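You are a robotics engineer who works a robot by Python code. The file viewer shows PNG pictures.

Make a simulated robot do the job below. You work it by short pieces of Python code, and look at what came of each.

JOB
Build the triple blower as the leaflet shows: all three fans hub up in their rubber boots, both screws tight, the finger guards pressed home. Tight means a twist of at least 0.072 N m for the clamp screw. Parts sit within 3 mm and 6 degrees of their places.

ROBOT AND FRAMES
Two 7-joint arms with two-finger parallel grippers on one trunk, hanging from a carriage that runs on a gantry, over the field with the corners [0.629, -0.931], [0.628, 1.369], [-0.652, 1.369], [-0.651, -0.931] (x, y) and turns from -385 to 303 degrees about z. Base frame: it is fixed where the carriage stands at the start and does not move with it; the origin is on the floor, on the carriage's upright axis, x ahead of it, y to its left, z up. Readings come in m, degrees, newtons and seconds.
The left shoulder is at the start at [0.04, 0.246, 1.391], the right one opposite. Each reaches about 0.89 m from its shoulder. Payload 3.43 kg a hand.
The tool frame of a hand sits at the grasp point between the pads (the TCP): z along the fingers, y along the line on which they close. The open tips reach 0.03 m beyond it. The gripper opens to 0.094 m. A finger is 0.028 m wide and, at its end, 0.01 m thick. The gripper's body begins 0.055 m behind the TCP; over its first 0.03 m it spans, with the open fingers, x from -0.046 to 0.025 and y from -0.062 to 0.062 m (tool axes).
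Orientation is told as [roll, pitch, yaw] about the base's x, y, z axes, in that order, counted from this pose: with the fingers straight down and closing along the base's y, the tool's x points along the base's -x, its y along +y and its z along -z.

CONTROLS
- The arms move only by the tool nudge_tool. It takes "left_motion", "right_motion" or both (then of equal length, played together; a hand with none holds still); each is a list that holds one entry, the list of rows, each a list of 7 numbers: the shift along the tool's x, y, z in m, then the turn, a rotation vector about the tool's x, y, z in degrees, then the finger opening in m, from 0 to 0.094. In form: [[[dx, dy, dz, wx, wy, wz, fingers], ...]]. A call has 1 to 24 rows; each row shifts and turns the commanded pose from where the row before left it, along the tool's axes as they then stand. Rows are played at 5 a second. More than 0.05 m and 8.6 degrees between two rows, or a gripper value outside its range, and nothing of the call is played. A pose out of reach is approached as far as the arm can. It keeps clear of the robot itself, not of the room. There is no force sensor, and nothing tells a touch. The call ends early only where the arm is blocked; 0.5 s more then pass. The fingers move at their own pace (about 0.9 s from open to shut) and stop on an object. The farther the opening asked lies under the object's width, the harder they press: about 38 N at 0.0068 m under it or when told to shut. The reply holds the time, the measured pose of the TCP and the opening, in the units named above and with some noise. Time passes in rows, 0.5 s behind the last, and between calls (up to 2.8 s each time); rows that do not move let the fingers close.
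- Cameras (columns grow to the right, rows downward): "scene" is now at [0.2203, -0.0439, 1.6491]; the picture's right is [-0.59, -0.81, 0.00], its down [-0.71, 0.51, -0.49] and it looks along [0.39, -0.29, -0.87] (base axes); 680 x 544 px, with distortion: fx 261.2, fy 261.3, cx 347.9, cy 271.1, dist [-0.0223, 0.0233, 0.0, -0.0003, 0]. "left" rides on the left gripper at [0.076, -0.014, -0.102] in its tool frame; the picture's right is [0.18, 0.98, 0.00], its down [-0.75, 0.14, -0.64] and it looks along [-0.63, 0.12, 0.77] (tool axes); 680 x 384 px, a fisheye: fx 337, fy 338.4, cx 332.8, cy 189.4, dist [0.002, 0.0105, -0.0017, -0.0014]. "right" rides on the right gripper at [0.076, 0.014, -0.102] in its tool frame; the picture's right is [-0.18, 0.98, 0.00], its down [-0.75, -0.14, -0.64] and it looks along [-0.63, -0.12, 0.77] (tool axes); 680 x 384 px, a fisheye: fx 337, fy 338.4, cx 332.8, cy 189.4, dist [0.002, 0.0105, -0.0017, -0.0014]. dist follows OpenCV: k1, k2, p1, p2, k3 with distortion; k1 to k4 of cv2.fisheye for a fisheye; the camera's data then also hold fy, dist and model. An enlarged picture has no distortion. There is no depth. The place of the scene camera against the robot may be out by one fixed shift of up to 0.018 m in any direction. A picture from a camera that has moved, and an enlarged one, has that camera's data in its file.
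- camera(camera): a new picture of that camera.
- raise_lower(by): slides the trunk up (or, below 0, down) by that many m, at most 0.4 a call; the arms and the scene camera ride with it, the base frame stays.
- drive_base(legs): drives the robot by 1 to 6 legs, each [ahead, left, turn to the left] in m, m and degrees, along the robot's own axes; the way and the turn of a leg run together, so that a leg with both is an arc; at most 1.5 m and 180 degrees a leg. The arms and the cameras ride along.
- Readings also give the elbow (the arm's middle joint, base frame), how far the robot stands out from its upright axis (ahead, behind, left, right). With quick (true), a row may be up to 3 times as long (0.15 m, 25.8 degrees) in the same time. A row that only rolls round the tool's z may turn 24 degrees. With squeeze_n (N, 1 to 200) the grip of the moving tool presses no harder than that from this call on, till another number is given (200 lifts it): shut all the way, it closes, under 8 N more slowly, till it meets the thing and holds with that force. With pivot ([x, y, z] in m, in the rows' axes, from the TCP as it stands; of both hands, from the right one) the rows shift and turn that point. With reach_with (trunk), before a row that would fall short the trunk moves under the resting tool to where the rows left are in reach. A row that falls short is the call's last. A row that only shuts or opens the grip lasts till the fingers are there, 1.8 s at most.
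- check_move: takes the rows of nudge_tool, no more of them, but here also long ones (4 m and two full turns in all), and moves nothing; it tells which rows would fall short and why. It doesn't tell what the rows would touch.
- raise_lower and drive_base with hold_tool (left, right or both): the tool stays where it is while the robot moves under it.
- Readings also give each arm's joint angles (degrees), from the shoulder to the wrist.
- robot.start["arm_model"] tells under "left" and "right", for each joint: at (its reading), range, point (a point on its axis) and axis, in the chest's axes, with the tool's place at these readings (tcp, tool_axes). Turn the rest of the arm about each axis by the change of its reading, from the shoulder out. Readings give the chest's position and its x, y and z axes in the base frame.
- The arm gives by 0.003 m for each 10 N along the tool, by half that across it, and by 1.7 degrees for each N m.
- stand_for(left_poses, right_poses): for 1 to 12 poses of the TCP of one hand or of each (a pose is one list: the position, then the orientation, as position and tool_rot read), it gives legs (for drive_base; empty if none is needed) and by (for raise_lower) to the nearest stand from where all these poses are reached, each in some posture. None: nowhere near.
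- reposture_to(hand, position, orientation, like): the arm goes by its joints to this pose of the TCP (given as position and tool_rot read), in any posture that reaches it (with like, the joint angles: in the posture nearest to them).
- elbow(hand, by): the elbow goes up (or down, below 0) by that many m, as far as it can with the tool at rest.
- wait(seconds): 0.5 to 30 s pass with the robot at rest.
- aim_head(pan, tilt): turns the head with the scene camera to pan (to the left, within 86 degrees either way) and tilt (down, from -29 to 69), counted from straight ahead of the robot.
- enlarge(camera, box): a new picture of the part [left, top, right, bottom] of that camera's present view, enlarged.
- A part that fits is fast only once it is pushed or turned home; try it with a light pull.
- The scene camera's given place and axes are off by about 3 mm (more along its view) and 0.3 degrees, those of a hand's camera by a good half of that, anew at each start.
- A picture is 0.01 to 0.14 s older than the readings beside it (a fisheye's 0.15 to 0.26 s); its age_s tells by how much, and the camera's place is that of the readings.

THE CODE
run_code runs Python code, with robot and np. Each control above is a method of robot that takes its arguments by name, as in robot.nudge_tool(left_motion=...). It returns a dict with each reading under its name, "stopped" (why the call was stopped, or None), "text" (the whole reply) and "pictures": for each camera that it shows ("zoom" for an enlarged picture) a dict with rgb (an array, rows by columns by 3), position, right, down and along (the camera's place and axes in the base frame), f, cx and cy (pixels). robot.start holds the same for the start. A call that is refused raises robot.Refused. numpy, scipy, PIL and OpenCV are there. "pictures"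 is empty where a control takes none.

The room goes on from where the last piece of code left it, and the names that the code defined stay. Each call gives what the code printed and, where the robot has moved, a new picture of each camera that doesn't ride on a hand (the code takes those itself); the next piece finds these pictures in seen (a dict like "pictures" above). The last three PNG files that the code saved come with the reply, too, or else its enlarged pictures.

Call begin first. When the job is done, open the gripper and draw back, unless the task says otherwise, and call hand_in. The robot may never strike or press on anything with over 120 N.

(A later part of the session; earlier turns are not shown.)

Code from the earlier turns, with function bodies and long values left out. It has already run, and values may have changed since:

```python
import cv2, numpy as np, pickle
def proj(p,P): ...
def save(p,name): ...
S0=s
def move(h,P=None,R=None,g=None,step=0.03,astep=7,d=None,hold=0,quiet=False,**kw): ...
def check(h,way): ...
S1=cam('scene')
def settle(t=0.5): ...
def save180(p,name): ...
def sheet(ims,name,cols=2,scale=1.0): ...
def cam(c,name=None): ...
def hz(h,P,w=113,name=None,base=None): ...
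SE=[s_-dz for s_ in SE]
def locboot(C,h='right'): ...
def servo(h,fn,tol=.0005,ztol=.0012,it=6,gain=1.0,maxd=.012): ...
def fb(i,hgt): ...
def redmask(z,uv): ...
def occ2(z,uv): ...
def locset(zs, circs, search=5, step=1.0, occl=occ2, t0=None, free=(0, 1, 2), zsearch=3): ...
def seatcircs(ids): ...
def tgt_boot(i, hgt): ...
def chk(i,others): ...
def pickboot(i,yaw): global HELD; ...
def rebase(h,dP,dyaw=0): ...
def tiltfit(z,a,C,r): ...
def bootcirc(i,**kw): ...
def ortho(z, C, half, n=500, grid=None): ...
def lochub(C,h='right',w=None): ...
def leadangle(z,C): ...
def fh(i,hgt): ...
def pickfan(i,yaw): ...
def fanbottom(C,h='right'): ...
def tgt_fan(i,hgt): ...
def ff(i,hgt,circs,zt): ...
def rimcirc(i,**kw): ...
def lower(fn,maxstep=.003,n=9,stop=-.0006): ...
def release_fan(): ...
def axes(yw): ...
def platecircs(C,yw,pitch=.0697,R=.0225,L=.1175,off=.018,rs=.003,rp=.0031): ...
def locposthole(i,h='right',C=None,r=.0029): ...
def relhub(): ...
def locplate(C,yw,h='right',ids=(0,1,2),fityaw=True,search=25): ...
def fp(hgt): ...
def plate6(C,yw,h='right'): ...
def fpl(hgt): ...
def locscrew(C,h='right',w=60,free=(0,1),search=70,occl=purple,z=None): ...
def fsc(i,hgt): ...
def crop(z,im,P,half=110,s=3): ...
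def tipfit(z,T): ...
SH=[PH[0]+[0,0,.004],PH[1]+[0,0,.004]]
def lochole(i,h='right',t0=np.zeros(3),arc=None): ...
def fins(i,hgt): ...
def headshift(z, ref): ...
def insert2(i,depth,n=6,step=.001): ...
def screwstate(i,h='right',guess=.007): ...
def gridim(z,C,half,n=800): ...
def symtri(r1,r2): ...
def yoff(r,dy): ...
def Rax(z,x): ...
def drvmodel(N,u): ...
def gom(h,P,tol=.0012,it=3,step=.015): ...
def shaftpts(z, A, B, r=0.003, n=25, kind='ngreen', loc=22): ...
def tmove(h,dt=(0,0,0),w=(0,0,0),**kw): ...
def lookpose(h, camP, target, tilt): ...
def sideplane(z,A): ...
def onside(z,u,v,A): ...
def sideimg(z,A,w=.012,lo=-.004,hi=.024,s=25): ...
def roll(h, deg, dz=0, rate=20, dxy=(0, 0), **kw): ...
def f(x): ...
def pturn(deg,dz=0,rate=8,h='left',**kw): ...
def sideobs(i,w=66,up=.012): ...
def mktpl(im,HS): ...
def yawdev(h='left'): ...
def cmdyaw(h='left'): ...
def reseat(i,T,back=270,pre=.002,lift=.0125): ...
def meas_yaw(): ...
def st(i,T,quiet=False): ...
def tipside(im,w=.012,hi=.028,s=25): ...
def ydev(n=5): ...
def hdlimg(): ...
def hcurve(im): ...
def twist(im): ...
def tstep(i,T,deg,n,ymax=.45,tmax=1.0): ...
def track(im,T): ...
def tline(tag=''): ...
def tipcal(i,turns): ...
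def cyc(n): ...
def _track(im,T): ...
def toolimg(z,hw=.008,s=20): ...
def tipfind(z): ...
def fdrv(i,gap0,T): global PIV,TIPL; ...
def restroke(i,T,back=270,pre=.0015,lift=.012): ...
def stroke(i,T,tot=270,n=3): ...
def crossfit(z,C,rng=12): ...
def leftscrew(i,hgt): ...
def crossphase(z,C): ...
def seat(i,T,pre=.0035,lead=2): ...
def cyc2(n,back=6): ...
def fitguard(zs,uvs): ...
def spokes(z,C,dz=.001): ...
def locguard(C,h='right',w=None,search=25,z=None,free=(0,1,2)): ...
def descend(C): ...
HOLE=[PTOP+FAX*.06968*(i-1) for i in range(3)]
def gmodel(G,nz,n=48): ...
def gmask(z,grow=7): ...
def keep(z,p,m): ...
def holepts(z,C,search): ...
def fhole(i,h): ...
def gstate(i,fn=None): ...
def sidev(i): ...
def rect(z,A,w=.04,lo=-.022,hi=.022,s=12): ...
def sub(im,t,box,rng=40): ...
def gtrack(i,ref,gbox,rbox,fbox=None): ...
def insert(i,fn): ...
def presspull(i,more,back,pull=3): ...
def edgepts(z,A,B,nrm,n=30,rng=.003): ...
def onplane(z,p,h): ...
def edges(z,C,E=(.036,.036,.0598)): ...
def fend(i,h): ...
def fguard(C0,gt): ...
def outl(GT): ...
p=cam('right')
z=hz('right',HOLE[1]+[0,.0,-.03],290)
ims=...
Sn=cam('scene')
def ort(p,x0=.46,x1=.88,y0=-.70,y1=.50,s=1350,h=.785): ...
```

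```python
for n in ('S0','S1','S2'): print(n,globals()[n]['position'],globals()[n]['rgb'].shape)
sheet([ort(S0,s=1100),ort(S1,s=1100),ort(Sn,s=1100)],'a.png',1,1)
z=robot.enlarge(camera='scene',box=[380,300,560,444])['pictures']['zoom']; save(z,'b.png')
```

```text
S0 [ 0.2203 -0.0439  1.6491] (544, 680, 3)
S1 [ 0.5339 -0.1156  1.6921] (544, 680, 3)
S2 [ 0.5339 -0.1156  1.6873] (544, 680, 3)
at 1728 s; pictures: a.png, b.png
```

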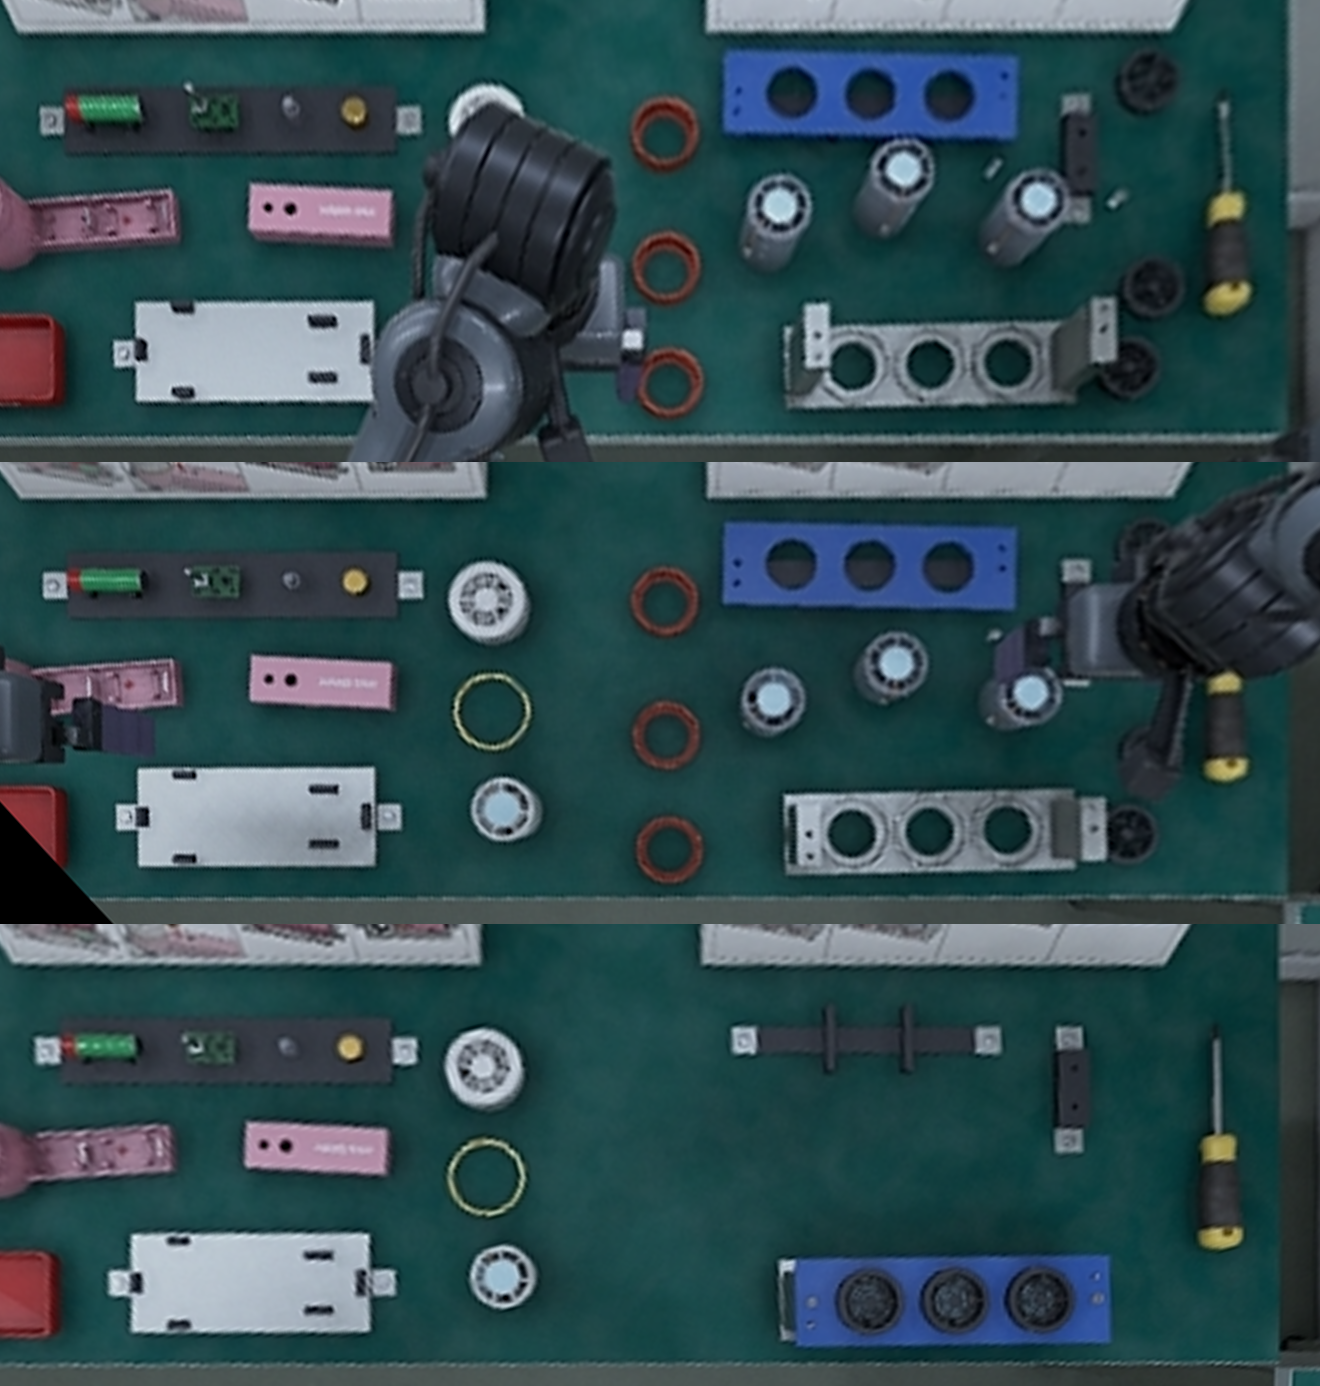

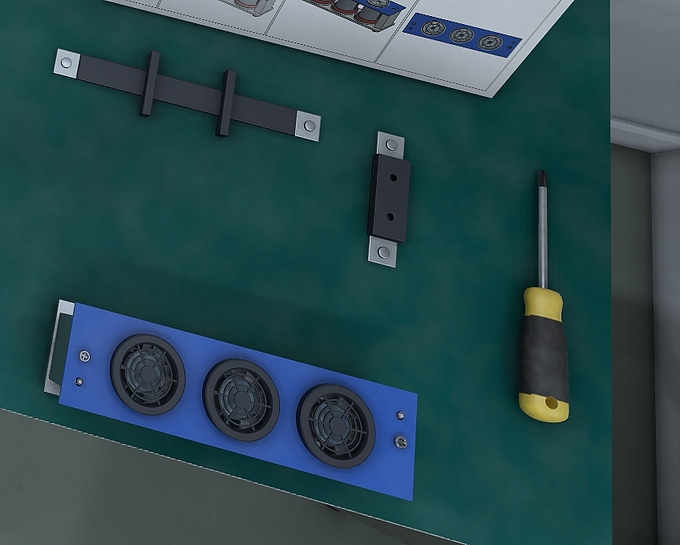

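Request:
hand_in()

```text
Handed in.
```

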